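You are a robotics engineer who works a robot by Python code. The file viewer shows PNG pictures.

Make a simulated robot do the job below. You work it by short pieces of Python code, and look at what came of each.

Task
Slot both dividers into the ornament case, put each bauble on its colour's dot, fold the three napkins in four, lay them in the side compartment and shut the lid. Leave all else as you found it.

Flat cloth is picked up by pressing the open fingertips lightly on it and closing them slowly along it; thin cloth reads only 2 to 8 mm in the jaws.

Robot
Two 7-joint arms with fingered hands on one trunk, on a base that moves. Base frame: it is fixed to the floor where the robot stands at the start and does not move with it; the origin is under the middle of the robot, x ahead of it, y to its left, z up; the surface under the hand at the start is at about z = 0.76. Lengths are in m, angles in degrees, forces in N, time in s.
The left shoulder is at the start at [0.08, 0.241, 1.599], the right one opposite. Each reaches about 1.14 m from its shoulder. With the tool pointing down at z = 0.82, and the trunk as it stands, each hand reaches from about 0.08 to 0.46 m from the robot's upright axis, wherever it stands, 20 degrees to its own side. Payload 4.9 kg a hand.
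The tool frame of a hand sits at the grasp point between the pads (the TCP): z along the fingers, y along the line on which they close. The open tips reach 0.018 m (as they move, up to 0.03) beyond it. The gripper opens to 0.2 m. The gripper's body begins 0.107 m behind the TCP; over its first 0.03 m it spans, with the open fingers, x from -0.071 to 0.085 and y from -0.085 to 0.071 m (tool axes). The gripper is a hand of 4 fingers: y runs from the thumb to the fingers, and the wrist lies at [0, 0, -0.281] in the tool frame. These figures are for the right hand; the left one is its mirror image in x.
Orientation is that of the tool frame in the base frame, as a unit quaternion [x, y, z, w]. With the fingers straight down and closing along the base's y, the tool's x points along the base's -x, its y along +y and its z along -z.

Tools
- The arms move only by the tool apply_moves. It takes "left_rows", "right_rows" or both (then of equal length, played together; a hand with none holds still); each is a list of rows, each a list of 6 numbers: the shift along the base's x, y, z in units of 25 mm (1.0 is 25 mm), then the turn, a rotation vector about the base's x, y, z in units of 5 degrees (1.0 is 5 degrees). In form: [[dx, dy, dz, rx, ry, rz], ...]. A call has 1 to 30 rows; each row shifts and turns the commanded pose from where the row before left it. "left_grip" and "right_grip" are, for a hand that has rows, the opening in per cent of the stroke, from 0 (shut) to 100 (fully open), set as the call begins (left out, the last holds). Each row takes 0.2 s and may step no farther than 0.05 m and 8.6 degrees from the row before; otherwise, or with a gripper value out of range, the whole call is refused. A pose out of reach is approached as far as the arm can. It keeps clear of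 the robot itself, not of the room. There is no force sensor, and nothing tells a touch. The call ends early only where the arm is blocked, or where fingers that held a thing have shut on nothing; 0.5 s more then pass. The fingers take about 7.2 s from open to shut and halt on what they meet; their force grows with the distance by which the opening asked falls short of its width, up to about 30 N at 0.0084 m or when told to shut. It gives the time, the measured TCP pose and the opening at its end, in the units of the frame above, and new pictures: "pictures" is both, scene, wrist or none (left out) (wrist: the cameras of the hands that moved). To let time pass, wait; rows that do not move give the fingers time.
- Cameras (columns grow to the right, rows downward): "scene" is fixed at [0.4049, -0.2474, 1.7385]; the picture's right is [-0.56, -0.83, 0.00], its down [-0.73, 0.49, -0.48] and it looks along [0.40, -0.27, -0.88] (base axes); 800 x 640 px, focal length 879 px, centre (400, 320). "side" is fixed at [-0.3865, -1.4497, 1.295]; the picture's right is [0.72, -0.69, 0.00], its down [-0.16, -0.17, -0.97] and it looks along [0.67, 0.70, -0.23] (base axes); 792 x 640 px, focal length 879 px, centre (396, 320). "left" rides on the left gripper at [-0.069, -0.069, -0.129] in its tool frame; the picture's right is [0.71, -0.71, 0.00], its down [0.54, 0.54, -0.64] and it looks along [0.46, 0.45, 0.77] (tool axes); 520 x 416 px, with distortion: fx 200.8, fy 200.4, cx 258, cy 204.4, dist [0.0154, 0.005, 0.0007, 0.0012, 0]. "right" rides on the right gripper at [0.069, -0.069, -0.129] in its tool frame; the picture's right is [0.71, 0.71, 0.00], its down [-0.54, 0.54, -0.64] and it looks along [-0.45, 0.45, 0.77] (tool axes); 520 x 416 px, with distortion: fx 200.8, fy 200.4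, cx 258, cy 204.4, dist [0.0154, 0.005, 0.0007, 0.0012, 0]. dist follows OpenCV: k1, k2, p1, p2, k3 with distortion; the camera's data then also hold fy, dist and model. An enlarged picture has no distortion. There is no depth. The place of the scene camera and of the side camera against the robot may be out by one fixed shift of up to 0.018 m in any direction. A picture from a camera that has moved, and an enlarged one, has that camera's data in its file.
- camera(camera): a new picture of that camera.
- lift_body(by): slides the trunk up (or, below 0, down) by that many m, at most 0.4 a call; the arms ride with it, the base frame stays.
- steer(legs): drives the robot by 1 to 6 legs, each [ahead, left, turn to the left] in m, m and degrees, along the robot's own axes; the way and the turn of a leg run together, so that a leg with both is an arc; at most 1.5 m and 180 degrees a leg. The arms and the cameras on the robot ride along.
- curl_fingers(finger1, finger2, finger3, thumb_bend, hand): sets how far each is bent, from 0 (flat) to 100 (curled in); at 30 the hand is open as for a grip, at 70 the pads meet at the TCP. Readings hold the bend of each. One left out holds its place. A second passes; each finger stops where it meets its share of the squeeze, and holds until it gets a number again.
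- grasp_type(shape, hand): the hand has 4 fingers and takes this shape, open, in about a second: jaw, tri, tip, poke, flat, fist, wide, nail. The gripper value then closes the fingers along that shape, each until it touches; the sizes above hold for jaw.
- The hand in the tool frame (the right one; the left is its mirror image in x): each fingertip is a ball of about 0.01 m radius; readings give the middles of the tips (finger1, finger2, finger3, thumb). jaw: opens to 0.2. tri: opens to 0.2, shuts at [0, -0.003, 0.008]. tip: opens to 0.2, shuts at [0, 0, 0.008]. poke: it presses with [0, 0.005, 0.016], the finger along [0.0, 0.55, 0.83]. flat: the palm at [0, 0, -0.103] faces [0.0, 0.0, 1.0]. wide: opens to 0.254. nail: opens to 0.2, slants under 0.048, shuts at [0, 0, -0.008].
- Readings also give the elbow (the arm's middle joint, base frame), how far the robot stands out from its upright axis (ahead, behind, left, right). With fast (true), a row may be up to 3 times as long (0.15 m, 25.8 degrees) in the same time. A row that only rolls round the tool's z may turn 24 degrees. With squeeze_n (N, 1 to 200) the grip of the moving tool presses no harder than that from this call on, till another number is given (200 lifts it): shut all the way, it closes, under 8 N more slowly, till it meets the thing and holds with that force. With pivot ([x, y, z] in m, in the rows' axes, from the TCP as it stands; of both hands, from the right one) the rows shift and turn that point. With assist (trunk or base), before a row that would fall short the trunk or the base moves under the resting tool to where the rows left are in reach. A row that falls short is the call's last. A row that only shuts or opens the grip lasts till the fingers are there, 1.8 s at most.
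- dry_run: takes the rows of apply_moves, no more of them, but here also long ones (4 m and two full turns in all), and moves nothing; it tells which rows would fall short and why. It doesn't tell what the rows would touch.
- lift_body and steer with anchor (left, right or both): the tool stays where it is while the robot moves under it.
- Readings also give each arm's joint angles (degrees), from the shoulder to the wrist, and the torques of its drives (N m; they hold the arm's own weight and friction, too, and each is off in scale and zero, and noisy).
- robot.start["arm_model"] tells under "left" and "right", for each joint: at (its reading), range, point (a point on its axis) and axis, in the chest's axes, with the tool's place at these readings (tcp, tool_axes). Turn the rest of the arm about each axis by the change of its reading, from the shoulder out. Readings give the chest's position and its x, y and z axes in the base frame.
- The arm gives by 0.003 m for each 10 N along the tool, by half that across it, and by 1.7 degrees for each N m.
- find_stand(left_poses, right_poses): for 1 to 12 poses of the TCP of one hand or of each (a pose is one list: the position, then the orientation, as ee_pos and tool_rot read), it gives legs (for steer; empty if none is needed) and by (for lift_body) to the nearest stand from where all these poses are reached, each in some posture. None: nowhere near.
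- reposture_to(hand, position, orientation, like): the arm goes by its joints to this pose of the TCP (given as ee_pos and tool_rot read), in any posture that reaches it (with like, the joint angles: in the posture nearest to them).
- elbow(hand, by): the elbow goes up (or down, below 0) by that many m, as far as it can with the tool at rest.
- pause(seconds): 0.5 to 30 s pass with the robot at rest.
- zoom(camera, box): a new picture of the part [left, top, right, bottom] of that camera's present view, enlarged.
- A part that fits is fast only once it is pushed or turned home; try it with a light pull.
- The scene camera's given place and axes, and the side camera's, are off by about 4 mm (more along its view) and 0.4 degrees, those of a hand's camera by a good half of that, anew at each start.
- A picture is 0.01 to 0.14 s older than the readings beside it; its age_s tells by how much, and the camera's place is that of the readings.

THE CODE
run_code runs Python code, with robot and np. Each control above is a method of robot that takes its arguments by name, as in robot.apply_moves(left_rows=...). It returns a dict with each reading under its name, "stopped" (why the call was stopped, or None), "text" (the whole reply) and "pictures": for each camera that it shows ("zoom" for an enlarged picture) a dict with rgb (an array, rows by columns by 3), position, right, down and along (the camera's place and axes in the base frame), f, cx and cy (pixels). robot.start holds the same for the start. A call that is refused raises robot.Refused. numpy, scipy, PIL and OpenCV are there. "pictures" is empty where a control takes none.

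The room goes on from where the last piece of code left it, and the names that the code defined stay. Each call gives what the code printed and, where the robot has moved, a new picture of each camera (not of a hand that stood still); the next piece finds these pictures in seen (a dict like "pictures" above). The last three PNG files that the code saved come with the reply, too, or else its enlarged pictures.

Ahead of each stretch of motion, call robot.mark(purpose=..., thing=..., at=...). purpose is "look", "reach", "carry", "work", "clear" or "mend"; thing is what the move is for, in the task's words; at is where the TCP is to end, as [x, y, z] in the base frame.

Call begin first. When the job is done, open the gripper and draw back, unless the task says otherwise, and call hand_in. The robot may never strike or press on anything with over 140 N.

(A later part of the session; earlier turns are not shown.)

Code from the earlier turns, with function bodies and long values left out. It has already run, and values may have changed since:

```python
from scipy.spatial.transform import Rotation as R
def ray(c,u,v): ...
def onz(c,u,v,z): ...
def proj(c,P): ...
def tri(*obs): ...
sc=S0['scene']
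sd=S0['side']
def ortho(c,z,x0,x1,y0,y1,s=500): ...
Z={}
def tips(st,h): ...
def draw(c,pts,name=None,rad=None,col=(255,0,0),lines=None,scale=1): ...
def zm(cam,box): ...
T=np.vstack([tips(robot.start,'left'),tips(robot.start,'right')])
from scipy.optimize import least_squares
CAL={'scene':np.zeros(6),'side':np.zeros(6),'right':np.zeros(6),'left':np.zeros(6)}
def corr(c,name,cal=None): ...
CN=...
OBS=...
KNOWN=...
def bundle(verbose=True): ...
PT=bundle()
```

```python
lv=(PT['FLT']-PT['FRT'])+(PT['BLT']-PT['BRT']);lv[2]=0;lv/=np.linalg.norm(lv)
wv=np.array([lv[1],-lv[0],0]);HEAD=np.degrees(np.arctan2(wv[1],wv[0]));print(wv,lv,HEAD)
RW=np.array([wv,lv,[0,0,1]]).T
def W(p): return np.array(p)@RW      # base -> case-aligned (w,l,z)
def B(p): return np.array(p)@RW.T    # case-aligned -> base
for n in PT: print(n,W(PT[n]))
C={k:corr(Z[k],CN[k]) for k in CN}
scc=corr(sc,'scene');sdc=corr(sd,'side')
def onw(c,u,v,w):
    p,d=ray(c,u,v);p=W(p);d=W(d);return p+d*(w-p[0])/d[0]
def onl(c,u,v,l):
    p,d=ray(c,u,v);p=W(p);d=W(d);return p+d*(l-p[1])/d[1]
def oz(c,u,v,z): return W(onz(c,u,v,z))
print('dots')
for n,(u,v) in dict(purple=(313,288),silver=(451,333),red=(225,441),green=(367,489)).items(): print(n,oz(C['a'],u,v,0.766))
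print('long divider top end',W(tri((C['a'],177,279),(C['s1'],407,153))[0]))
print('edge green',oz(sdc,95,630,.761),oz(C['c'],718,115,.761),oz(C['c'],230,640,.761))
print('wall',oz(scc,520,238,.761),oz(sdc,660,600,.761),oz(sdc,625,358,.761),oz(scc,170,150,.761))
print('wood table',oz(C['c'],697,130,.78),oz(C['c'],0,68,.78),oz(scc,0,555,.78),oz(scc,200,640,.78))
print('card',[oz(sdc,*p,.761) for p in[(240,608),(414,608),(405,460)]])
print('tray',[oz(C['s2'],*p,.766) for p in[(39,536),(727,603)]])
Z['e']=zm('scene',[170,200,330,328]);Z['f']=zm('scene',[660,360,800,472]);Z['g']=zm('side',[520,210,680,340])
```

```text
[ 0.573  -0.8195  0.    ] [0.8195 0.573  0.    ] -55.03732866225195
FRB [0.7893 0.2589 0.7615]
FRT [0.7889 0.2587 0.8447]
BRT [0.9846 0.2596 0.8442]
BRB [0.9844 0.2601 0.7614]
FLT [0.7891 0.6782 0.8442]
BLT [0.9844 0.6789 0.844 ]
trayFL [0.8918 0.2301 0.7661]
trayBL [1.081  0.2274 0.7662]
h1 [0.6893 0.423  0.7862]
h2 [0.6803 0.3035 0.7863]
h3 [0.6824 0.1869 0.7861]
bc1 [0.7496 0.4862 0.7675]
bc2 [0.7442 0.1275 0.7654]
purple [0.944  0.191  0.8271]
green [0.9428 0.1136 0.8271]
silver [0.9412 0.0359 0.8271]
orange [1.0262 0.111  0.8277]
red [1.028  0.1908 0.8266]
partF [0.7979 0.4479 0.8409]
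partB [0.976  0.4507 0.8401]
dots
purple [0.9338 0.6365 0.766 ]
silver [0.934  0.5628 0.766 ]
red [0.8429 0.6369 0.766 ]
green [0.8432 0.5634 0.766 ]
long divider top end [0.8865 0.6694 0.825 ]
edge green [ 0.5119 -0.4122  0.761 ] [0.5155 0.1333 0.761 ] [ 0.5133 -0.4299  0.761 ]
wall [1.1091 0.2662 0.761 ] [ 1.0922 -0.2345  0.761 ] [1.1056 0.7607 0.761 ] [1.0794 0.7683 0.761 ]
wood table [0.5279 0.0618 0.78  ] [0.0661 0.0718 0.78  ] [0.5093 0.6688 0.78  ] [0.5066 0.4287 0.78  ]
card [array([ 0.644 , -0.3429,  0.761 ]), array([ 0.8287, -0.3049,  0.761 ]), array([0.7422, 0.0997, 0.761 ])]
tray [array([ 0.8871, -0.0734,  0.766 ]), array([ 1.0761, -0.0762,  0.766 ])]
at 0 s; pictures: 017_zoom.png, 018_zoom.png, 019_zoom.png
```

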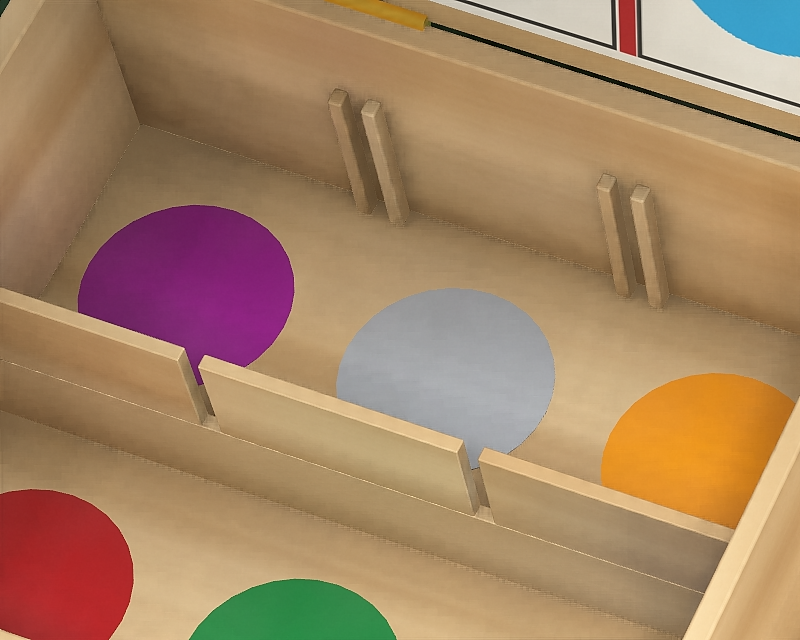

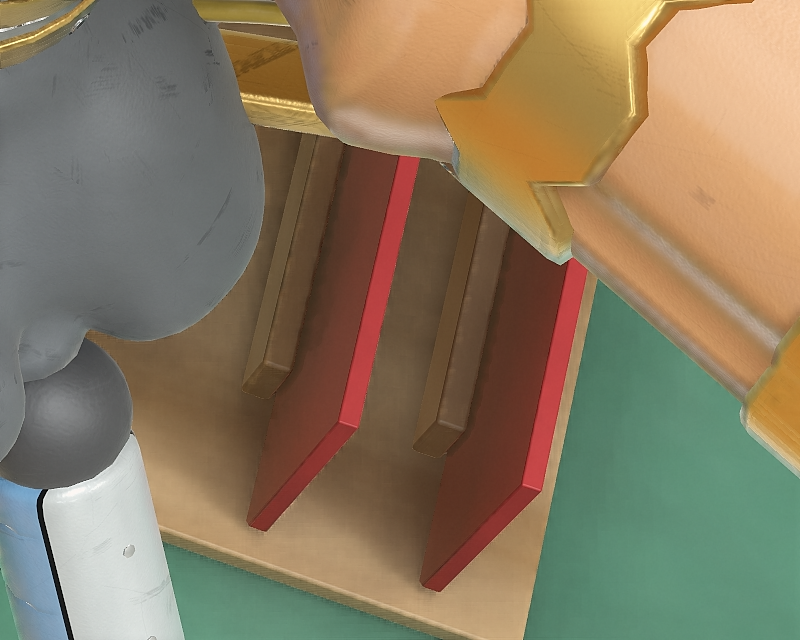

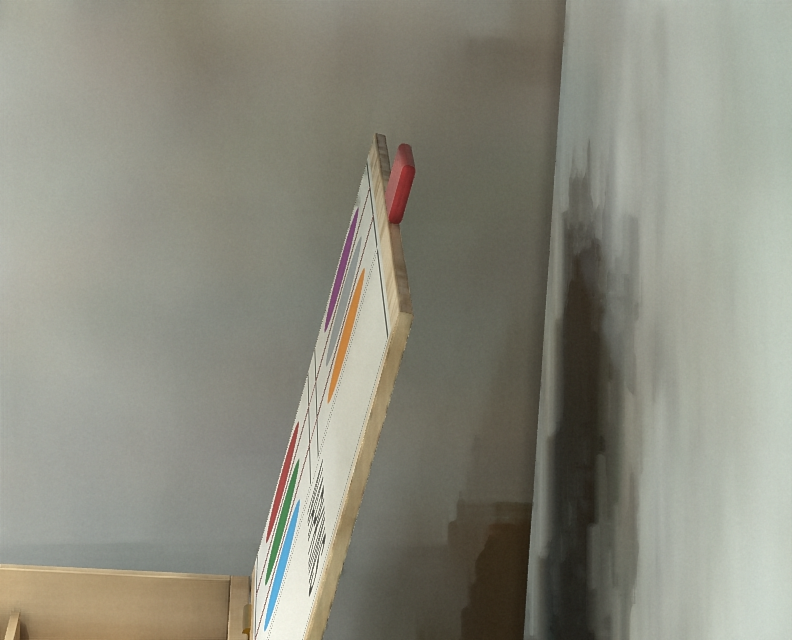

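```python
for k in 'ef': CN[k]='scene'
CN['g']='side'
C={k:corr(Z[k],CN[k]) for k in CN}
print('notch1 top',onw(C['e'],183,348,0.8885),onw(C['e'],205,355,0.8885),'bottom',onw(C['e'],208,428,0.8845))
print('notch2 top',onw(C['e'],463,440,0.8885),onw(C['e'],486,449,0.8885),'bottom',onw(C['e'],484,520,0.8845))
print('ribs top',[onw(C['e'],*p,0.974) for p in[(338,93),(372,104),(607,179),(642,189)]])
print('ribs bot',[onw(C['e'],*p,0.972) for p in[(364,213),(399,224),(624,297),(658,309)]])
print('floor corner',onw(C['e'],141,124,0.9765))
d1=tri((C['f'],349,425),(C['s2'],84,266));d2=tri((C['f'],533,487),(C['s2'],72,312));print('div front top',W(d1[0]),d1[1],W(d2[0]),d2[1])
d1=W(d1[0]);d2=W(d2[0])
print('div back top',oz(C['s2'],710,318,d1[2]),oz(C['s2'],717,367,d2[2]))
print('div2 bottom',tri((C['f'],431,590),(C['s2'],68,503)),oz(C['f'],431,590,.768),oz(C['f'],257,530,.768))
print('div2 notch',onl(C['s2'],374,440,d2[1]-0.003),onl(C['s2'],394,442,d2[1]-0.003))
print('lid corners',onl(C['g'],405,314,0.26),onl(C['g'],380,134,0.679),'tab',onl(C['g'],396,222,0.44),onl(C['g'],404,146,0.50))
print('card top',W(tri((scc,622,507),(sdc,378,292))[0]),tri((scc,622,507),(sdc,378,292))[1])
print('shelf corner', W(tri((scc,213,62),(sdc,448,78))[0]),tri((scc,213,62),(sdc,448,78))[1])
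print('shelf wall',onw(sdc,664,76,1.1),onl(sdc,566,85,0.76))
Z['l1']=zm('left',[260,110,440,330])
Z['l2']=zm('left',[400,0,520,400])
Z['r4']=zm('right',[300,0,520,400])
```

```text
notch1 top [0.8885 0.6022 0.825 ] [0.8885 0.5963 0.8251] bottom [0.8845 0.5998 0.795 ]
notch2 top [0.8885 0.5279 0.8253] [0.8885 0.5219 0.8246] bottom [0.8845 0.5249 0.7951]
ribs top [array([0.974 , 0.6032, 0.8172]), array([0.974 , 0.5938, 0.8171]), array([0.974 , 0.5292, 0.8169]), array([0.974 , 0.5197, 0.8175])]
ribs bot [array([0.972 , 0.6041, 0.7652]), array([0.972 , 0.5939, 0.7654]), array([0.972 , 0.5297, 0.7652]), array([0.972 , 0.5201, 0.7646])]
floor corner [0.9765 0.6713 0.7659]
div front top [ 0.8937 -0.0189  0.8266] [np.float64(0.00031565530174222303), np.float64(0.00031565530174233075)] [ 0.8933 -0.0539  0.8267] [np.float64(0.00038698131579427837), np.float64(0.00038698131579429767)]
div back top [ 1.0709 -0.0216  0.8266] [ 1.0707 -0.0566  0.8267]
div2 bottom (array([ 0.4678, -0.7636,  0.7679]), [np.float64(0.00027051899368084526), np.float64(0.00027051899368073224)]) [ 0.8941 -0.0541  0.768 ] [ 0.8945 -0.0191  0.768 ]
div2 notch [ 0.979  -0.0569  0.7966] [ 0.9846 -0.0569  0.7965]
lid corners [1.0273 0.26   1.035 ] [1.0285 0.679  1.0349] tab [1.0289 0.44   1.0363] [1.0322 0.5    1.0555]
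card top [0.7027 0.0901 1.0259] [np.float64(0.0006511542867055283), np.float64(0.0006511542867053429)]
shelf corner [0.7578 0.4219 1.3436] [np.float64(0.0052455788988971935), np.float64(0.0052455788988974355)]
shelf wall [1.1    0.2556 1.3364] [0.9516 0.76   1.3368]
at 0 s; pictures: 020_zoom.png, 021_zoom.png, 022_zoom.png
```

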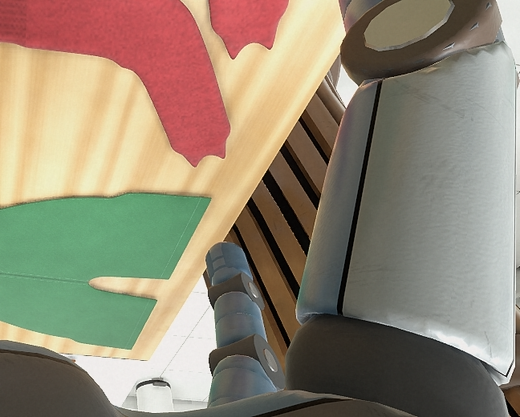

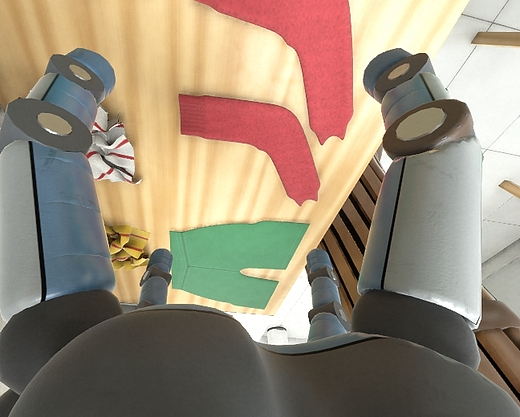

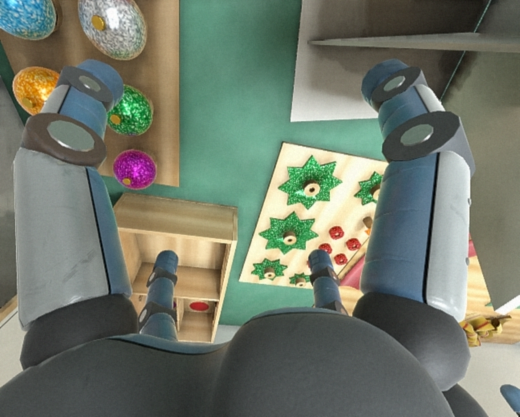

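```python
for p in [(222,258),(284,350),(330,76),(345,110),(300,130),(262,185)]:
    o,d=ray(Z['l1'],*p);print(p,'bearing',np.degrees(np.arctan2(d[1],d[0]))%360,'at x=0:',o+d*(0-o[0])/d[0],'x=-.15',o+d*(-.15-o[0])/d[0])
for p in [(483,290),(520,315),(495,410),(520,400),(500,300)]:
    o,d=ray(Z['l2'],*p);print(p,'bearing',np.degrees(np.arctan2(d[1],d[0]))%360,'at x=0:',o+d*(0-o[0])/d[0],'x=-.15',o+d*(-.15-o[0])/d[0])
for p in [(0,490),(60,630),(30,520),(190,630),(100,560),(230,630),(200,590)]:
    o,d=ray(C['c'],*p);print(p,[ (o+d*(z-o[2])/d[2]) for z in(0,0.2,0.4)], 'y=0',o+d*(0-o[1])/d[1])
print('desk edge',[oz(Z['l1'],*p,.775) for p in[(340,0),(215,260),(142,358)]])
print(W(tri((Z['l1'],172,279),(sdc,55,413))[0]),tri((Z['l1'],172,279),(sdc,55,413))[1],W(tri((Z['l1'],211,197),(sdc,55,413))[0]),tri((Z['l1'],211,197),(sdc,55,413))[1])
Z['l3']=zm('left',[430,230,520,400])
Z['l4']=zm('left',[320,130,400,320])
Z['s5']=zm('side',[0,540,130,640])
```

```text
(222, 258) bearing 158.6168819026088 at x=0: [0.     0.1079 0.7051] x=-.15 [-0.15    0.1666  0.5889]
(284, 350) bearing 162.43664625467582 at x=0: [0.     0.0655 0.889 ] x=-.15 [-0.15    0.113   0.8216]
(330, 76) bearing 190.3742306349233 at x=0: [ 0.     -0.2166  0.4449] x=-.15 [-0.15   -0.244   0.2596]
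(345, 110) bearing 188.067982074656 at x=0: [ 0.     -0.1932  0.5471] x=-.15 [-0.15   -0.2145  0.3889]
(300, 130) bearing 180.49841777927944 at x=0: [ 0.     -0.1181  0.5291] x=-.15 [-0.15   -0.1194  0.3661]
(262, 185) bearing 169.7956864870797 at x=0: [ 0.     -0.0116  0.601 ] x=-.15 [-0.15    0.0154  0.4571]
(483, 290) bearing 185.8061162944226 at x=0: [ 0.     -0.1706  0.9343] x=-.15 [-0.15   -0.1859  0.8789]
(520, 315) bearing 187.17318070221657 at x=0: [ 0.     -0.1843  0.9838] x=-.15 [-0.15   -0.2031  0.9416]
(495, 410) bearing 176.2878435862225 at x=0: [ 0.     -0.0766  1.0872] x=-.15 [-0.15   -0.0668  1.0725]
(520, 400) bearing 179.7245713723692 at x=0: [ 0.     -0.1105  1.0799] x=-.15 [-0.15   -0.1098  1.0632]
(500, 300) bearing 186.6301643503265 at x=0: [ 0.     -0.1788  0.9564] x=-.15 [-0.15   -0.1963  0.9069]
(0, 490) [array([0.3532, 0.8988, 0.    ]), array([0.239 , 0.5329, 0.2   ]), array([0.1249, 0.167 , 0.4   ])] y=0 [0.0728 0.     0.4913]
(60, 630) [array([0.2996, 0.6007, 0.    ]), array([0.1937, 0.2811, 0.2   ]), array([ 0.0879, -0.0385,  0.4   ])] y=0 [0.1007 0.     0.3759]
(30, 520) [array([0.3535, 0.8173, 0.    ]), array([0.2393, 0.4641, 0.2   ]), array([0.1251, 0.1108, 0.4   ])] y=0 [0.0893 0.     0.4627]
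(190, 630) [array([0.3889, 0.516 , 0.    ]), array([0.2692, 0.2096, 0.2   ]), array([ 0.1495, -0.0969,  0.4   ])] y=0 [0.1874 0.     0.3368]
(100, 560) [array([0.3756, 0.6939, 0.    ]), array([0.258 , 0.3598, 0.2   ]), array([0.1404, 0.0258, 0.4   ])] y=0 [0.1313 0.     0.4154]
(230, 630) [array([0.4164, 0.49  , 0.    ]), array([0.2925, 0.1876, 0.2   ]), array([ 0.1685, -0.1148,  0.4   ])] y=0 [0.2156 0.     0.3241]
(200, 590) [array([0.425 , 0.5742, 0.    ]), array([0.2997, 0.2588, 0.2   ]), array([ 0.1744, -0.0567,  0.4   ])] y=0 [0.1969 0.     0.364 ]
desk edge [array([0.3588, 0.1559, 0.775 ]), array([-0.0142,  0.1241,  0.775 ]), array([-0.3465,  0.1497,  0.775 ])]
[0.0404 0.2145 0.7918] [np.float64(0.05438308582899269), np.float64(0.05438308582899269)] [0.1012 0.1738 0.7652] [np.float64(4.018854795999024e-05), np.float64(4.0188547959969875e-05)]
at 0 s; pictures: 023_zoom.png, 024_zoom.png, 025_zoom.png
```

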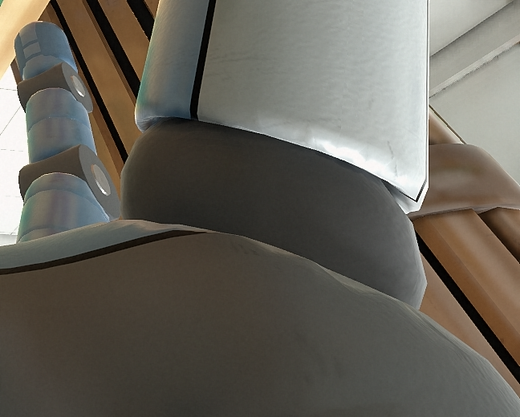

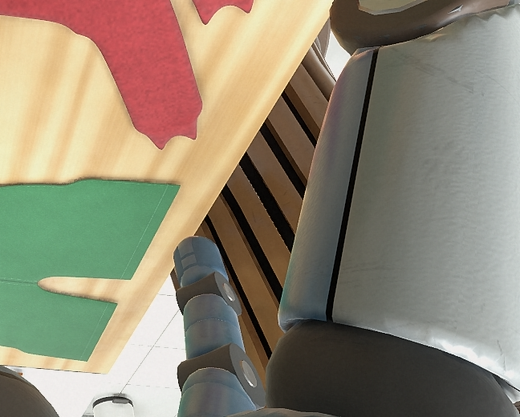

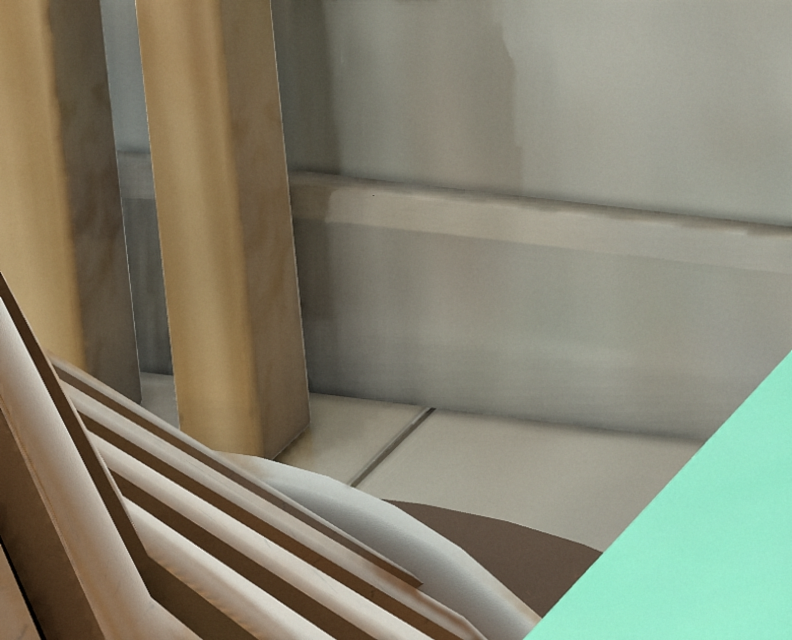

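```python
print('desk leg', onl(C['c'],627,170,0.16),onl(C['c'],615,170,0.155),'apron bottom',onl(C['c'],300,303,0.155),'handle',onl(C['c'],118,213,0.125))
print('floor legs',oz(Z['l2'],475,38,0),oz(Z['l2'],500,187,0))
s5=corr(Z['s5'],'side');print('far legs',oz(s5,290,450,0),oz(s5,140,400,0),oz(s5,430,410,0))
def toolR(camdir,hand,tilt=0,tiltdir=0):
    "tool down; camera towards camdir (deg, in case frame); fingertips lean by tilt towards tiltdir"
    c0=-135 if hand=='right' else -45
    R0=R.from_quat([0,1,0,0])
    Rz=R.from_euler('z',camdir+HEAD-c0,degrees=True)
    t=np.radians(tiltdir+HEAD);ax=np.array([np.sin(t),-np.cos(t),0])
    return R.from_rotvec(ax*np.radians(tilt))*Rz*R0
def pose(p,Rr): return [float(x) for x in list(B(p))+list(Rr.as_quat())]
for h in('left','right'):
    P=[pose([0.95,-0.055,0.816],toolR(180,h)),pose([0.853,0.599,0.816],toolR(180,h)),pose([0.853,0.599,0.92],toolR(180,h)),pose([0.934,0.637,0.815],toolR(180,h)),pose([0.934,0.637,0.9],toolR(180,h)),pose([1.027,0.035,0.815],toolR(180,h))]
    r=robot.find_stand(**{h+'_poses':P});print(h,r['text'])
    for q in P:
        r=robot.find_stand(**{h+'_poses':[q]});print('   ',r['text'].replace('\n',' '))
```

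```text
desk leg [0.4437 0.16   0.7077] [0.4376 0.155  0.7092] apron bottom [0.2105 0.155  0.595 ] handle [0.1022 0.125  0.6628]
floor legs [ 0.5637 -0.5621  0.    ] [-0.0383 -1.3474  0.    ]
far legs [-0.3309  0.7144  0.    ] [-0.4183  0.7372  0.    ] [-0.2889  0.7555  0.    ]
left legs: [[0.0, -0.3, 0.0], [0.0, 0.0, -90.0]]
by: -0.5
    legs: [[0.0, -0.3, 0.0], [0.0, 0.0, -60.0]] by: -0.2
    legs: [[0.0, -0.3, 0.0], [0.0, 0.0, -60.0]] by: -0.4
    legs: [[0.0, -0.3, 0.0], [0.0, 0.0, -60.0]] by: -0.3
    legs: None by: None
    legs: None by: None
    legs: [[0.0, -0.3, 0.0], [0.0, 0.0, -60.0]] by: -0.4
right legs: [[0.15, 0.0, 0.0], [0.0, 0.0, 30.0]]
by: -0.4
    legs: [[0.075, -0.075, 0.0]] by: -0.2
    legs: [[0.15, 0.0, 0.0], [0.0, 0.0, 30.0]] by: -0.3
    legs: [[0.15, 0.0, 0.0], [0.0, 0.0, 30.0]] by: -0.2
    legs: [[0.15, 0.0, 0.0], [0.0, 0.0, 30.0]] by: -0.4
    legs: [[0.15, 0.0, 0.0], [0.0, 0.0, 30.0]] by: -0.4
    legs: [[0.075, -0.15, 0.0]] by: -0.3
at 0 s; pictures: scene, side
```

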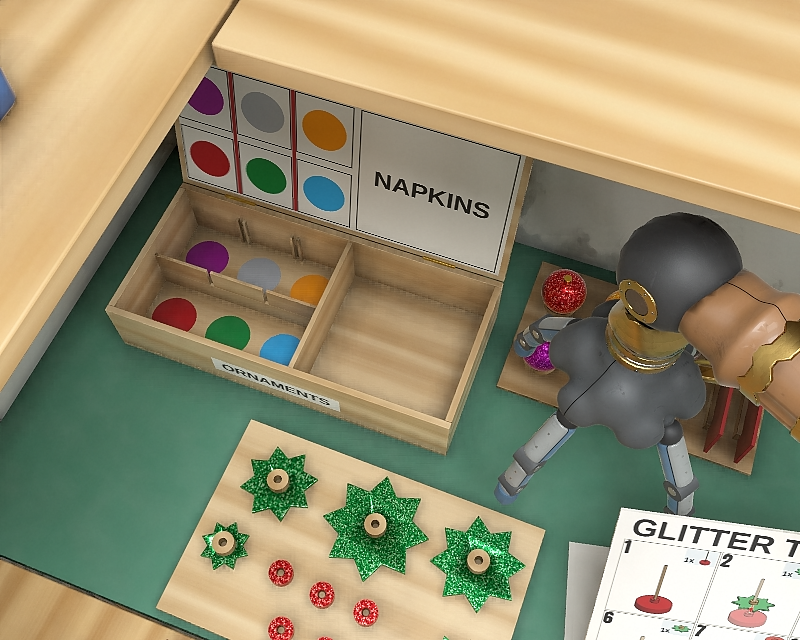

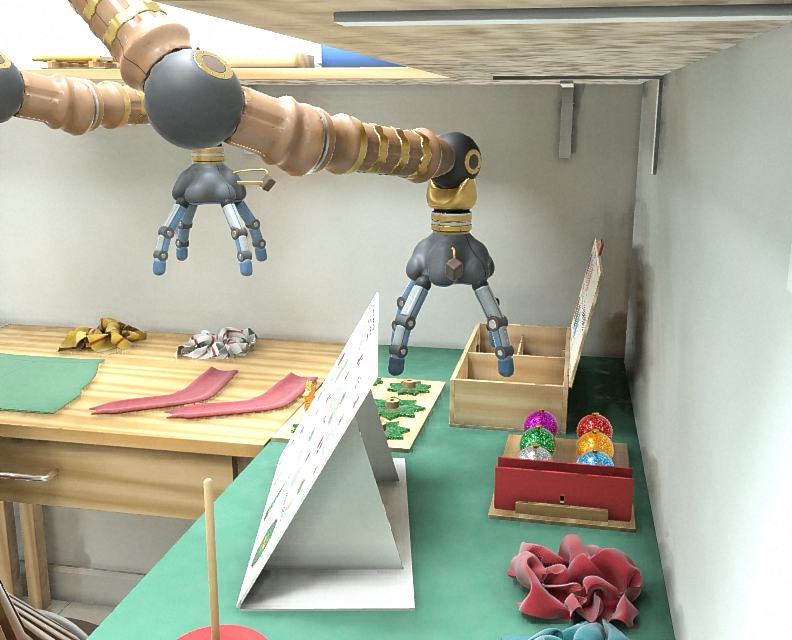

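```python
import time
stands={}
t0=time.time()
rng=np.random.default_rng(0)
first=True
for h in('right','left'):
  for (w,l) in [(0.95,0.7),(1.0,0.7),(1.05,0.7),(1.05,0.55),(1.05,0.4),(1.1,0.3),(1.15,0.3),(1.2,0.2),(1.2,0.0),(1.25,0.0),(1.3,-0.1),(1.3,-0.4),(1.35,-0.4),(0.7,0.75),(0.6,0.9),(0.4,1.0),(0.2,1.1),(0.8,0.85),(1.0,0.5),(0.9,0.55),(1.1,0.6)]:
    r=robot.find_stand(**{h+'_poses':[pose([w,l,0.85],toolR(180,h))]})
    if first: print(r);first=False
    if r['legs'] is None: print(h,w,l,None);continue
    L=np.sum(np.array(r['legs']).reshape(-1,3),0)
    p=W([L[0],L[1],0]);hd=np.radians(L[2]-HEAD)
    rel=np.array([0.44,0.16])-p[:2]
    print(h,w,l,L,r['by'],'W',p[:2].round(3),'hd',round(np.degrees(hd)),'leg ahead/left',np.round([rel@[np.cos(hd),np.sin(hd)],rel@[-np.sin(hd),np.cos(hd)]],3))
print(time.time()-t0)
```

```text
{'stopped': None, 'text': 'legs: [[0.15, 0.0, 0.0], [0.0, 0.0, 30.0]]\nby: -0.4', 'legs': [[0.15, 0.0, 0.0], [0.0, 0.0, 30.0]], 'by': -0.4, 'pictures': {}}
right 0.95 0.7 [ 0.15  0.   30.  ] -0.4 W [0.086 0.123] hd 85 leg ahead/left [ 0.068 -0.35 ]
right 1.0 0.7 None
right 1.05 0.7 None
right 1.05 0.55 None
right 1.05 0.4 [ 0.075 -0.15  30.   ] -0.4 W [ 0.166 -0.024] hd 85 leg ahead/left [ 0.208 -0.257]
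right 1.1 0.3 [ 0.075 -0.15  30.   ] -0.4 W [ 0.166 -0.024] hd 85 leg ahead/left [ 0.208 -0.257]
right 1.15 0.3 [ 0.075 -0.15  30.   ] -0.4 W [ 0.166 -0.024] hd 85 leg ahead/left [ 0.208 -0.257]
right 1.2 0.2 [ 0.  -0.3 30. ] -0.4 W [ 0.246 -0.172] hd 85 leg ahead/left [ 0.347 -0.165]
right 1.2 0.0 [ 0.  -0.3 15. ] -0.4 W [ 0.246 -0.172] hd 70 leg ahead/left [ 0.378 -0.069]
right 1.25 0.0 [ 0.  -0.3 15. ] -0.4 W [ 0.246 -0.172] hd 70 leg ahead/left [ 0.378 -0.069]
right 1.3 -0.1 [ 0.  -0.3 15. ] -0.4 W [ 0.246 -0.172] hd 70 leg ahead/left [ 0.378 -0.069]
right 1.3 -0.4 [-0.3   -1.125  0.   ] -0.2 W [ 0.75  -0.891] hd 55 leg ahead/left [0.683 0.856]
right 1.35 -0.4 [-0.3   -1.125  0.   ] -0.3 W [ 0.75  -0.891] hd 55 leg ahead/left [0.683 0.856]
right 0.7 0.75 [ 0.15  0.   30.  ] -0.3 W [0.086 0.123] hd 85 leg ahead/left [ 0.068 -0.35 ]
right 0.6 0.9 [ 0.15  0.   30.  ] -0.4 W [0.086 0.123] hd 85 leg ahead/left [ 0.068 -0.35 ]
right 0.4 1.0 [ 0.075  0.    60.   ] -0.4 W [0.043 0.061] hd 115 leg ahead/left [-0.079 -0.401]
right 0.2 1.1 None
right 0.8 0.85 None
right 1.0 0.5 [ 0.15  0.   30.  ] -0.4 W [0.086 0.123] hd 85 leg ahead/left [ 0.068 -0.35 ]
right 0.9 0.55 [ 0.15  0.   30.  ] -0.3 W [0.086 0.123] hd 85 leg ahead/left [ 0.068 -0.35 ]
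right 1.1 0.6 None
left 0.95 0.7 None
left 1.0 0.7 None
left 1.05 0.7 None
left 1.05 0.55 None
left 1.05 0.4 [  0.   -0.3 -90. ] -0.4 W [ 0.246 -0.172] hd -35 leg ahead/left [-0.031  0.383]
left 1.1 0.3 [  0.   -0.3 -90. ] -0.4 W [ 0.246 -0.172] hd -35 leg ahead/left [-0.031  0.383]
left 1.15 0.3 None
left 1.2 0.2 None
left 1.2 0.0 [  0.   -0.3 -90. ] -0.4 W [ 0.246 -0.172] hd -35 leg ahead/left [-0.031  0.383]
left 1.25 0.0 None
left 1.3 -0.1 None
left 1.3 -0.4 [ -0.3    -1.125 -30.   ] -0.2 W [ 0.75  -0.891] hd 25 leg ahead/left [0.164 1.083]
left 1.35 -0.4 [ -0.3    -1.125 -30.   ] -0.3 W [ 0.75  -0.891] hd 25 leg ahead/left [0.164 1.083]
left 0.7 0.75 [  0.075  -0.15  -30.   ] -0.4 W [ 0.166 -0.024] hd 25 leg ahead/left [0.326 0.051]
left 0.6 0.9 None
left 0.4 1.0 None
left 0.2 1.1 None
left 0.8 0.85 None
left 1.0 0.5 None
left 0.9 0.55 [  0.   -0.3 -60. ] -0.4 W [ 0.246 -0.172] hd -5 leg ahead/left [0.165 0.347]
left 1.1 0.6 None
8.830119609832764
at 0 s; pictures: scene, side
```

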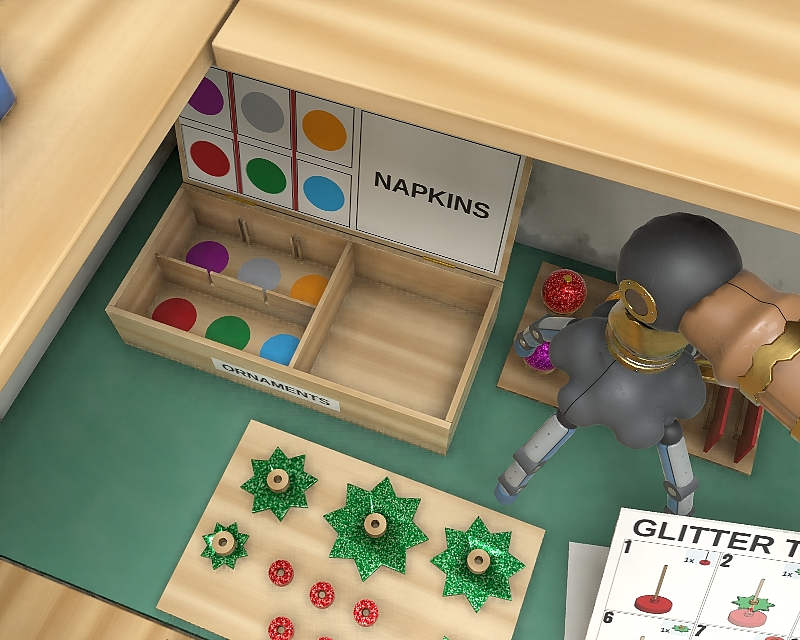

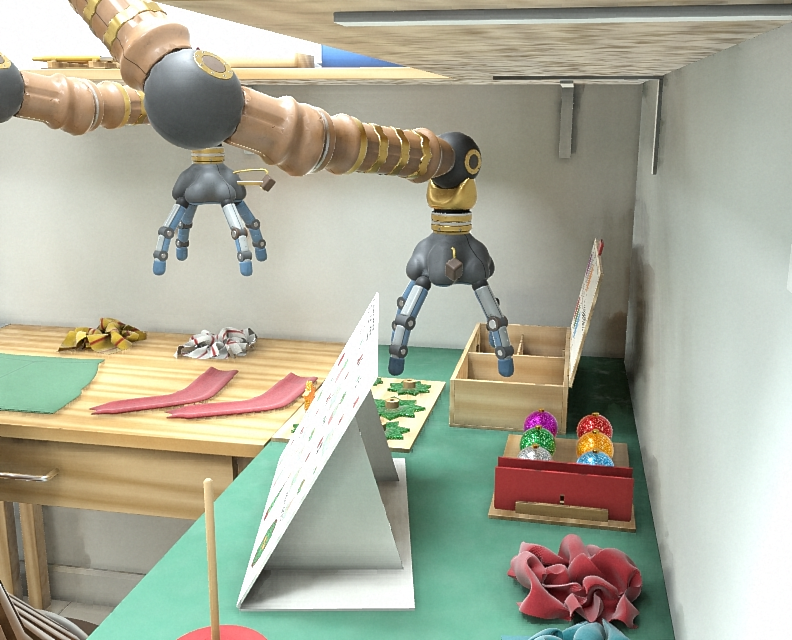

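```python
Z['s6']=zm('side',[490,515,650,640])
Z['s7']=zm('side',[50,300,270,380])
Z['l5']=zm('left',[100,90,200,270])
```

```text
at 0 s; pictures: 084_zoom.png, 085_zoom.png, 086_zoom.png
```

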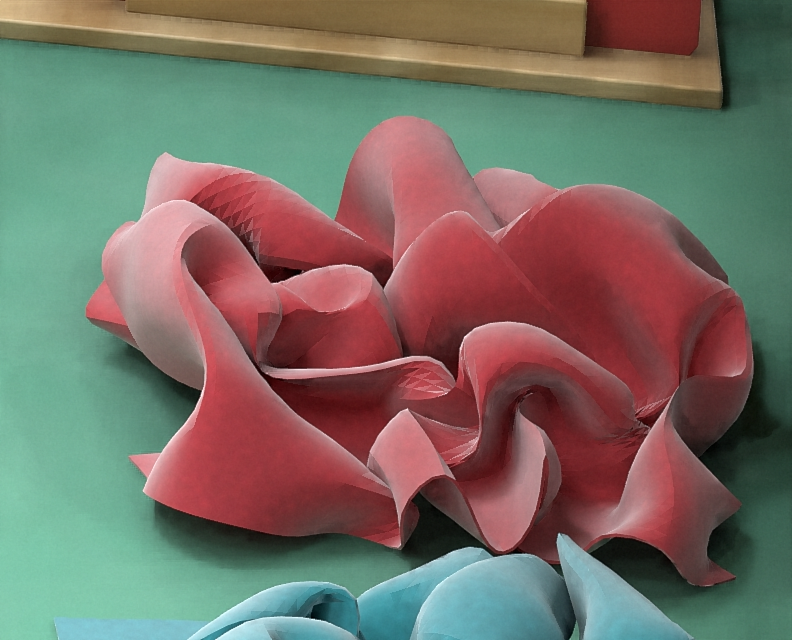

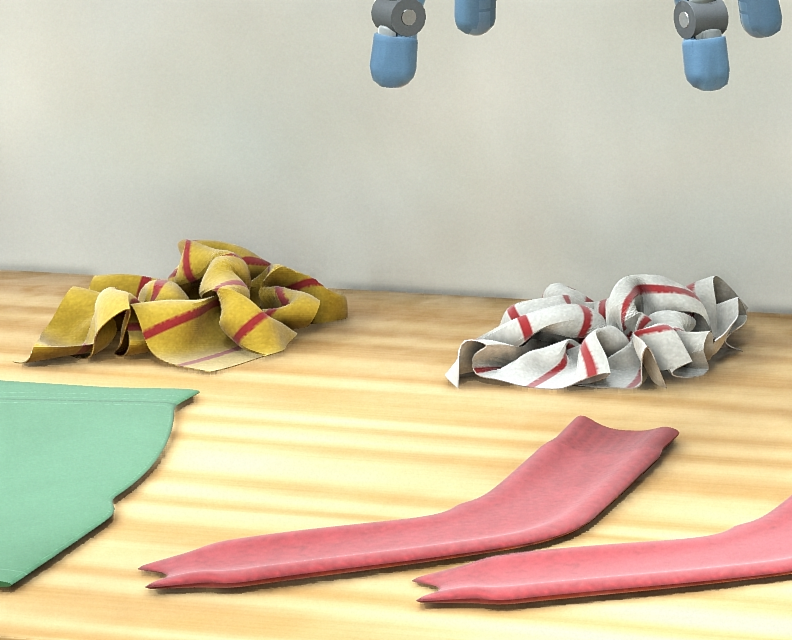

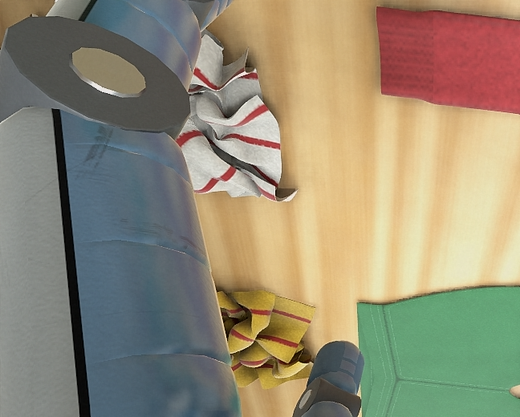

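```python
ST=dict(robot.start)
def upd(r,show=True):
    for k,v in r.items():
        if k not in('pictures','text'): ST[k]=v
    if show: rep(r)
    return r
def rep(r=None):
    if r is not None and r.get('stopped'): print('STOPPED',r['stopped'])
    x,y,hd=ST['robot x, y, heading']
    print('t',ST['time'],'base W',W([x,y,0])[:2].round(3),'hd',round(hd-HEAD,1),'chest z',ST['chest position'][2])
    for h in('left','right'):
        print(h,'tcp',W(ST[h+'_ee_pos']),'grip',ST[h+'_grip_width'],'elbow',W(ST[h+'_elbow']).round(3),'q',ST[h+'_joint angles'])
AM=robot.start['arm_model']
def fk(h,q):
    m=AM[h];pts=np.array(m['point'],float);ax=np.array(m['axis'],float)
    Rr=np.eye(3);t=np.zeros(3);out=[]
    for i in range(7):
        out.append(Rr@pts[i]+t)
        Ri=R.from_rotvec(ax[i]/np.linalg.norm(ax[i])*np.radians(q[i]-m['at'][i])).as_matrix()
        t=Rr@(pts[i]-Ri@pts[i])+t;Rr=Rr@Ri
    return np.array(out),Rr@np.array(m['tcp'])+t,Rr@np.array(m['tool_axes']).T
def leg_to(w,l,hdW):
    "one straight leg in robot axes to W position, and the turn"
    x,y,hd=ST['robot x, y, heading'];d=B([w,l,0])[:2]-[x,y];a=np.radians(hd)
    turn=(hdW+HEAD-hd+180)%360-180
    return d@[np.cos(a),np.sin(a)],d@[-np.sin(a),np.cos(a)],turn
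def arc_to(w,l,hdW):
    "a leg whose way and turn run together (constant twist) ending at the W pose"
    a,b,t=leg_to(w,l,hdW);th=np.radians(t)
    if abs(th)<1e-4: return [float(a),float(b),float(t)]
    V=np.array([[np.sin(th),-(1-np.cos(th))],[1-np.cos(th),np.sin(th)]])/th
    v=np.linalg.solve(V,[a,b]);return [float(v[0]),float(v[1]),float(t)]
def mark(purpose,thing,atW): robot.mark(purpose=purpose,thing=thing,at=[round(float(v),4) for v in B(atW)])
mark('reach','divider',[0.95,-0.055,0.816])
r=upd(robot.lift_body(by=-0.1,anchor='right'))
r=upd(robot.lift_body(by=-0.19,anchor='both'))
print(r['text'])
```

```text
t 2.2 base W [ 0.001 -0.001] hd 55.0 chest z 1.4994
left tcp [0.3205 0.3802 0.9144] grip 0.2 elbow [0.137 0.006 1.218] q [-95.9, 52.1, 102.0, 106.0, -50.4, -90.7, 76.0]
right tcp [0.8045 0.1189 0.9362] grip 0.2 elbow [ 0.568 -0.225  1.229] q [-93.2, -52.8, 90.4, 93.2, 52.8, -92.2, -84.6]
t 5.5 base W [ 0.001 -0.001] hd 55.0 chest z 1.3113
left tcp [0.3203 0.3808 0.9147] grip 0.2 elbow [ 0.187 -0.001  1.099] q [-92.2, 61.3, 86.4, 118.4, -65.5, -106.2, 68.2]
right tcp [0.8037 0.1191 0.9366] grip 0.2 elbow [ 0.613 -0.237  1.116] q [-95.3, -63.0, 102.3, 104.1, 65.5, -107.1, -77.4]
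time: 5.5
left_ee_pos: [0.4956, -0.0443, 0.9147]
left_tool_rot: [0.001, 1.0, 0.0, -0.002]
left_grip_width: 0.2
left_shape: jaw
left_bend: [30.0, 30.0, 30.0, 30.0]
left_fingertips: [[-0.1101, 0.0003, 0.0078], [0.0002, 0.11, 0.0079], [0.1099, -0.0003, 0.0072], [-0.0002, -0.1101, 0.0085]]
left_joint angles: [-92.2, 61.3, 86.4, 118.4, -65.5, -106.2, 68.2]
left_joint torques: [-0.62, 23.68, -12.64, 3.51, 0.06, -0.09, 0.0]
left_elbow: [0.106, -0.154, 1.099]
right_ee_pos: [0.5581, -0.5904, 0.9366]
right_tool_rot: [0.0, 1.0, 0.001, -0.001]
right_grip_width: 0.2
right_shape: jaw
right_bend: [30.0, 30.0, 30.0, 30.0]
right_fingertips: [[0.1088, -0.0003, 0.0074], [-0.0003, 0.1092, 0.0081], [-0.1088, -0.0002, 0.0073], [0.0001, -0.1096, 0.0076]]
right_joint angles: [-95.3, -63.0, 102.3, 104.1, 65.5, -107.1, -77.4]
right_joint torques: [-3.67, -40.84, 19.62, 8.45, 0.0, 0.42, -0.5]
right_elbow: [0.157, -0.638, 1.116]
trunk travel left (down, up): [-0.327, 0.513]
robot x, y, heading: [0.0, -0.0017, -0.0]
stands out: [0.68, 0.3, 0.33, 0.72]
chest position: [0.0037, -0.0048, 1.3113]
chest axes: [[1.0, 0.0, -0.0028], [0.0, 1.0, 0.0036], [0.0028, -0.0036, 1.0]]
at 6 s; pictures: scene, left, side
```

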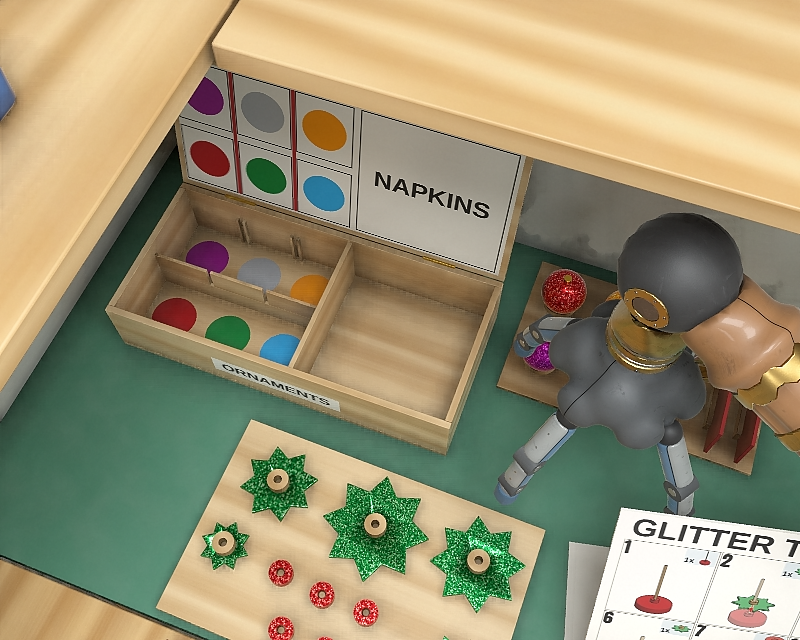

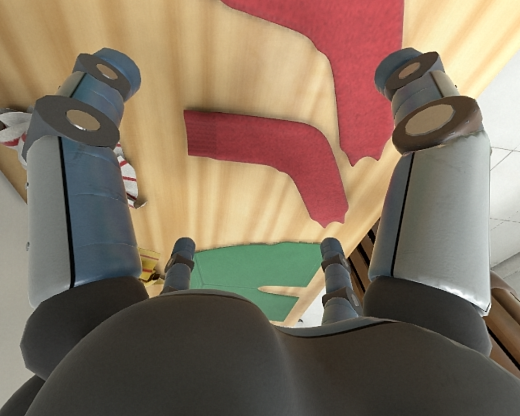

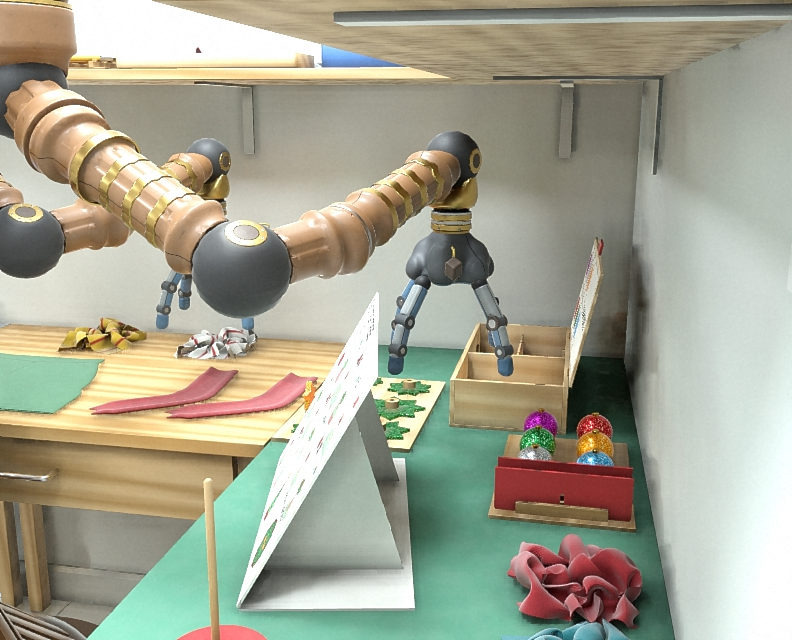

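```python
lg=arc_to(0.108,0.05,88);print(lg,leg_to(0.108,0.05,88))
r=upd(robot.steer(legs=[lg],anchor='right'))
print(r['text'][:300])
```

```text
[0.08328297453449242, -0.08613311248688123, 32.96267133774805] (np.float64(0.10286488209796207), np.float64(-0.05815662896432078), np.float64(32.96267133774805))
t 10.7 base W [0.106 0.054] hd 88.0 chest z 1.3083
left tcp [0.166  0.5466 0.9143] grip 0.2 elbow [0.263 0.156 1.097] q [-91.8, 61.4, 86.1, 118.1, -65.7, -106.3, 68.1]
right tcp [0.8032 0.1238 0.9362] grip 0.2 elbow [ 0.568 -0.188  1.071] q [-30.4, -57.4, 96.1, 127.1, 65.7, -113.2, -86.4]
time: 10.7
left_ee_pos: [0.5431, 0.1772, 0.9143]
left_tool_rot: [-0.285, 0.959, 0.0, -0.002]
left_grip_width: 0.2
left_shape: jaw
left_bend: [30.0, 30.0, 30.0, 30.0]
left_fingertips: [[-0.1101, 0.0003, 0.0078], [0.0002, 0.11, 0.0079], [0.1099, -0.0003, 0.0072], [-0.0002, -0.1101, 0.0085]]
left_joint
at 11 s; pictures: scene, right, left, side
```

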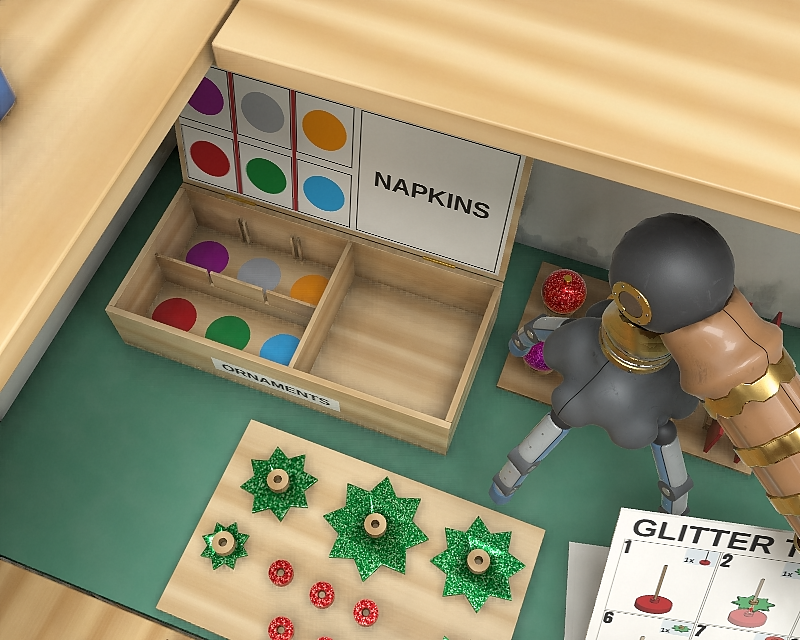

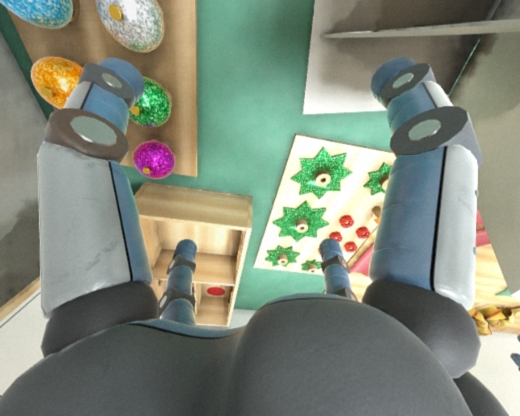

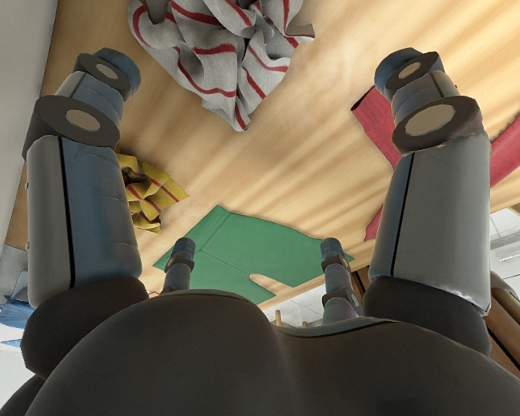

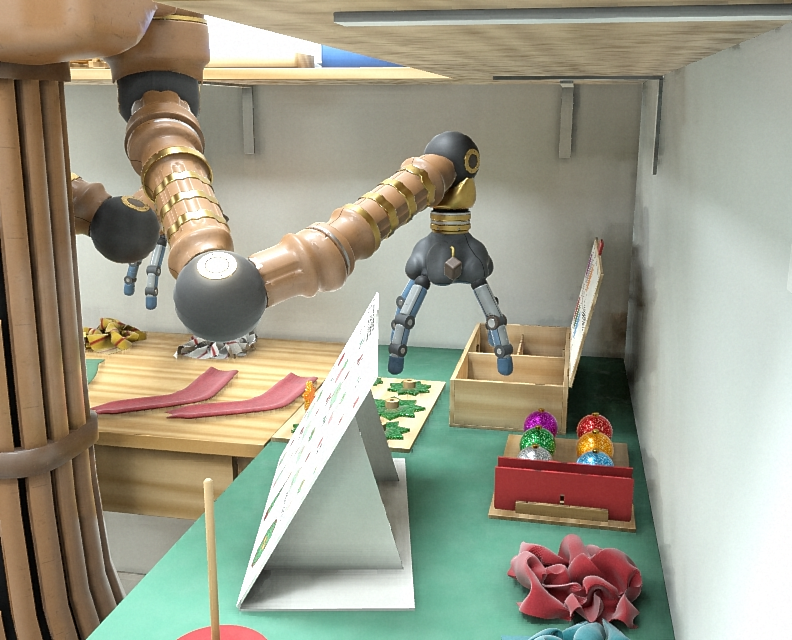

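```python
from scipy.spatial.transform import Slerp
def cur(h): return W(ST[h+'_ee_pos']),R.from_quat(ST[h+'_tool_rot'])
def path(p0,R0,wps,v=0.036,wmax=7.5,n=None,blend=0.0,ease=True):
    "wps: list of (posW, Rotation or None). returns the list of (posW,R) for each row"
    P=[np.array(p0,float)];Q=[R0]
    for p,q in wps: P.append(np.array(p,float) if p is not None else P[-1]);Q.append(q if q is not None else Q[-1])
    c=[max(np.linalg.norm(P[i+1]-P[i])/v,np.degrees((Q[i+1]*Q[i].inv()).magnitude())/wmax,1e-6) for i in range(len(P)-1)]
    s=np.r_[0,np.cumsum(c)];L=s[-1];P=np.array(P)
    sl=Slerp(s,R.concatenate(Q))
    N=n or int(np.ceil(L+(1.0 if ease else 0)))
    wgt=np.ones(N)
    if ease and N>=3: wgt[0]=wgt[-1]=0.5
    t=np.cumsum(wgt)/wgt.sum()*L;t[-1]=L
    out=[]
    for ti in t:
        b=min(blend,ti,L-ti)
        ts=np.linspace(ti-b,ti+b,9) if b>0 else [ti]
        p=np.mean([[np.interp(x,s,P[:,k]) for k in range(3)] for x in ts],0)
        out.append((p,sl(min(ti,L))))
    return out
def torows(p0,R0,seq):
    rows=[]
    for p,q in seq:
        rows.append([float(x) for x in np.r_[B(p-p0)/0.025,np.degrees((q*R0.inv()).as_rotvec())/5]]);p0,R0=p,q
    return rows
CMD={}
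def start_of(h):
    p,q=cur(h)
    return CMD.get(h,(p,q))
def go(h,wps,grip=None,show=True,dry=False,hold=0,extra={},fresh=False,**kw):
    p0,R0=cur(h) if fresh else start_of(h)
    seq=path(p0,R0,wps,**kw);seq+= [seq[-1]]*hold
    rows=torows(p0,R0,seq)
    if dry:
        r=robot.dry_run(**{h+'_rows':rows[:30]});print(len(rows),r['text']);return r
    for i in range(0,len(rows),30):
        a={h+'_rows':rows[i:i+30]};a.update(extra)
        if grip is not None and i==0: a[h+'_grip']=float(grip)
        r=upd(robot.apply_moves(**a),False)
        if r['stopped']: break
    if r['stopped']: CMD.pop(h,None)
    else: CMD[h]=seq[-1]
    if show:
        p,q=cur(h)
        print('STOPPED '+str(r['stopped']) if r['stopped'] else 'ok','t',ST['time'],h,'tcp',p,'err mm',((p-seq[-1][0])*1000).round(1),'rot err',np.degrees(W((q*seq[-1][1].inv()).as_rotvec())).round(2),'grip',ST[h+'_grip_width'],'elbow',W(ST[h+'_elbow']).round(3),'q',ST[h+'_joint angles'],'chest',ST['chest position'][2])
    return r
RD=toolR(180-0.85,'right')
go('right',[([0.95,-0.0547,0.88],RD)],dry=True,n=20)
r=upd(robot.elbow(hand='right',by=0.16))
```

```text
20 every row is in reach
right fingertips at the last pose, as now bent (base frame): [[0.518, -0.702, 0.872], [0.605, -0.83, 0.872], [0.477, -0.916, 0.872], [0.39, -0.788, 0.872]]
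t 11.8 base W [0.106 0.054] hd 88.0 chest z 1.3091
left tcp [0.1659 0.5463 0.9142] grip 0.2 elbow [0.263 0.156 1.097] q [-91.9, 61.4, 86.2, 118.1, -65.6, -106.2, 68.2]
right tcp [0.803  0.1235 0.9362] grip 0.2 elbow [ 0.578 -0.216  1.128] q [-29.9, -66.0, 90.6, 127.1, 70.6, -104.6, -82.7]
at 12 s; pictures: scene, side
```

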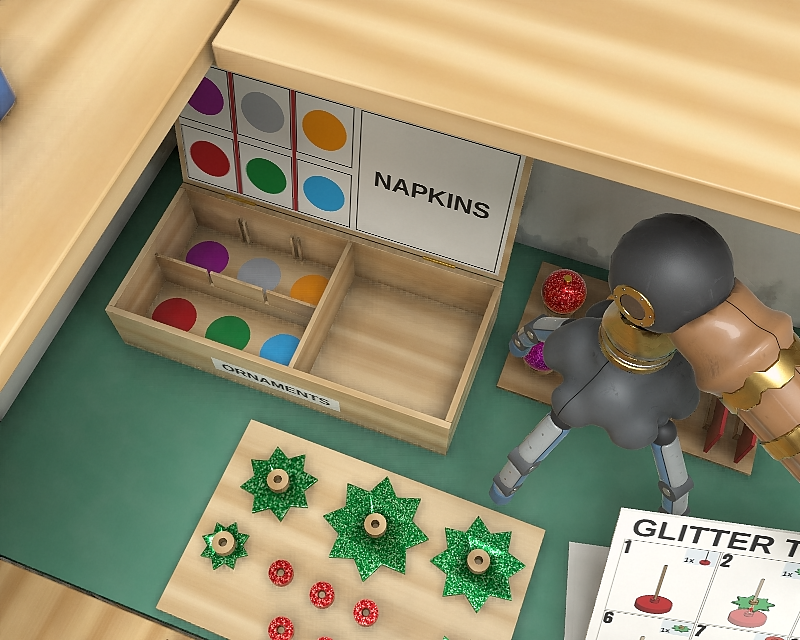

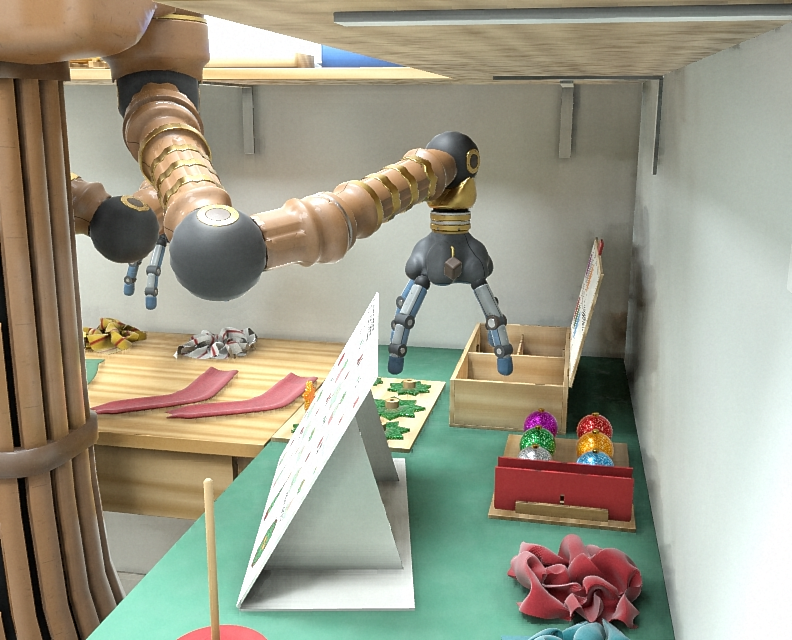

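```python
def card_clear(h='right'):
    p,q=cur(h);wr=p-0.281*W(q.as_matrix()[:,2]);e=W(ST[h+'_elbow'])
    a=np.linspace([0.7027,0.09,1.026],[0.79,-0.32,1.026],60);b=np.linspace(e,wr,60)
    return round(float(np.linalg.norm(a[:,None]-b[None],axis=2).min()-0.055),3)
go('right',[([0.95,-0.0547,0.885],RD)],grip=14,n=20)
print(card_clear())
```

```text
ok t 16.2 right tcp [ 0.9504 -0.0545  0.8847] err mm [ 0.4  0.2 -0.3] rot err [-0.23 -0.02  0.01] grip 0.027 elbow [ 0.566 -0.192  1.075] q [-30.2, -57.3, 105.4, 95.9, 57.2, -106.1, -19.2] chest 1.3078
0.035
at 16 s; pictures: scene, right, side
```

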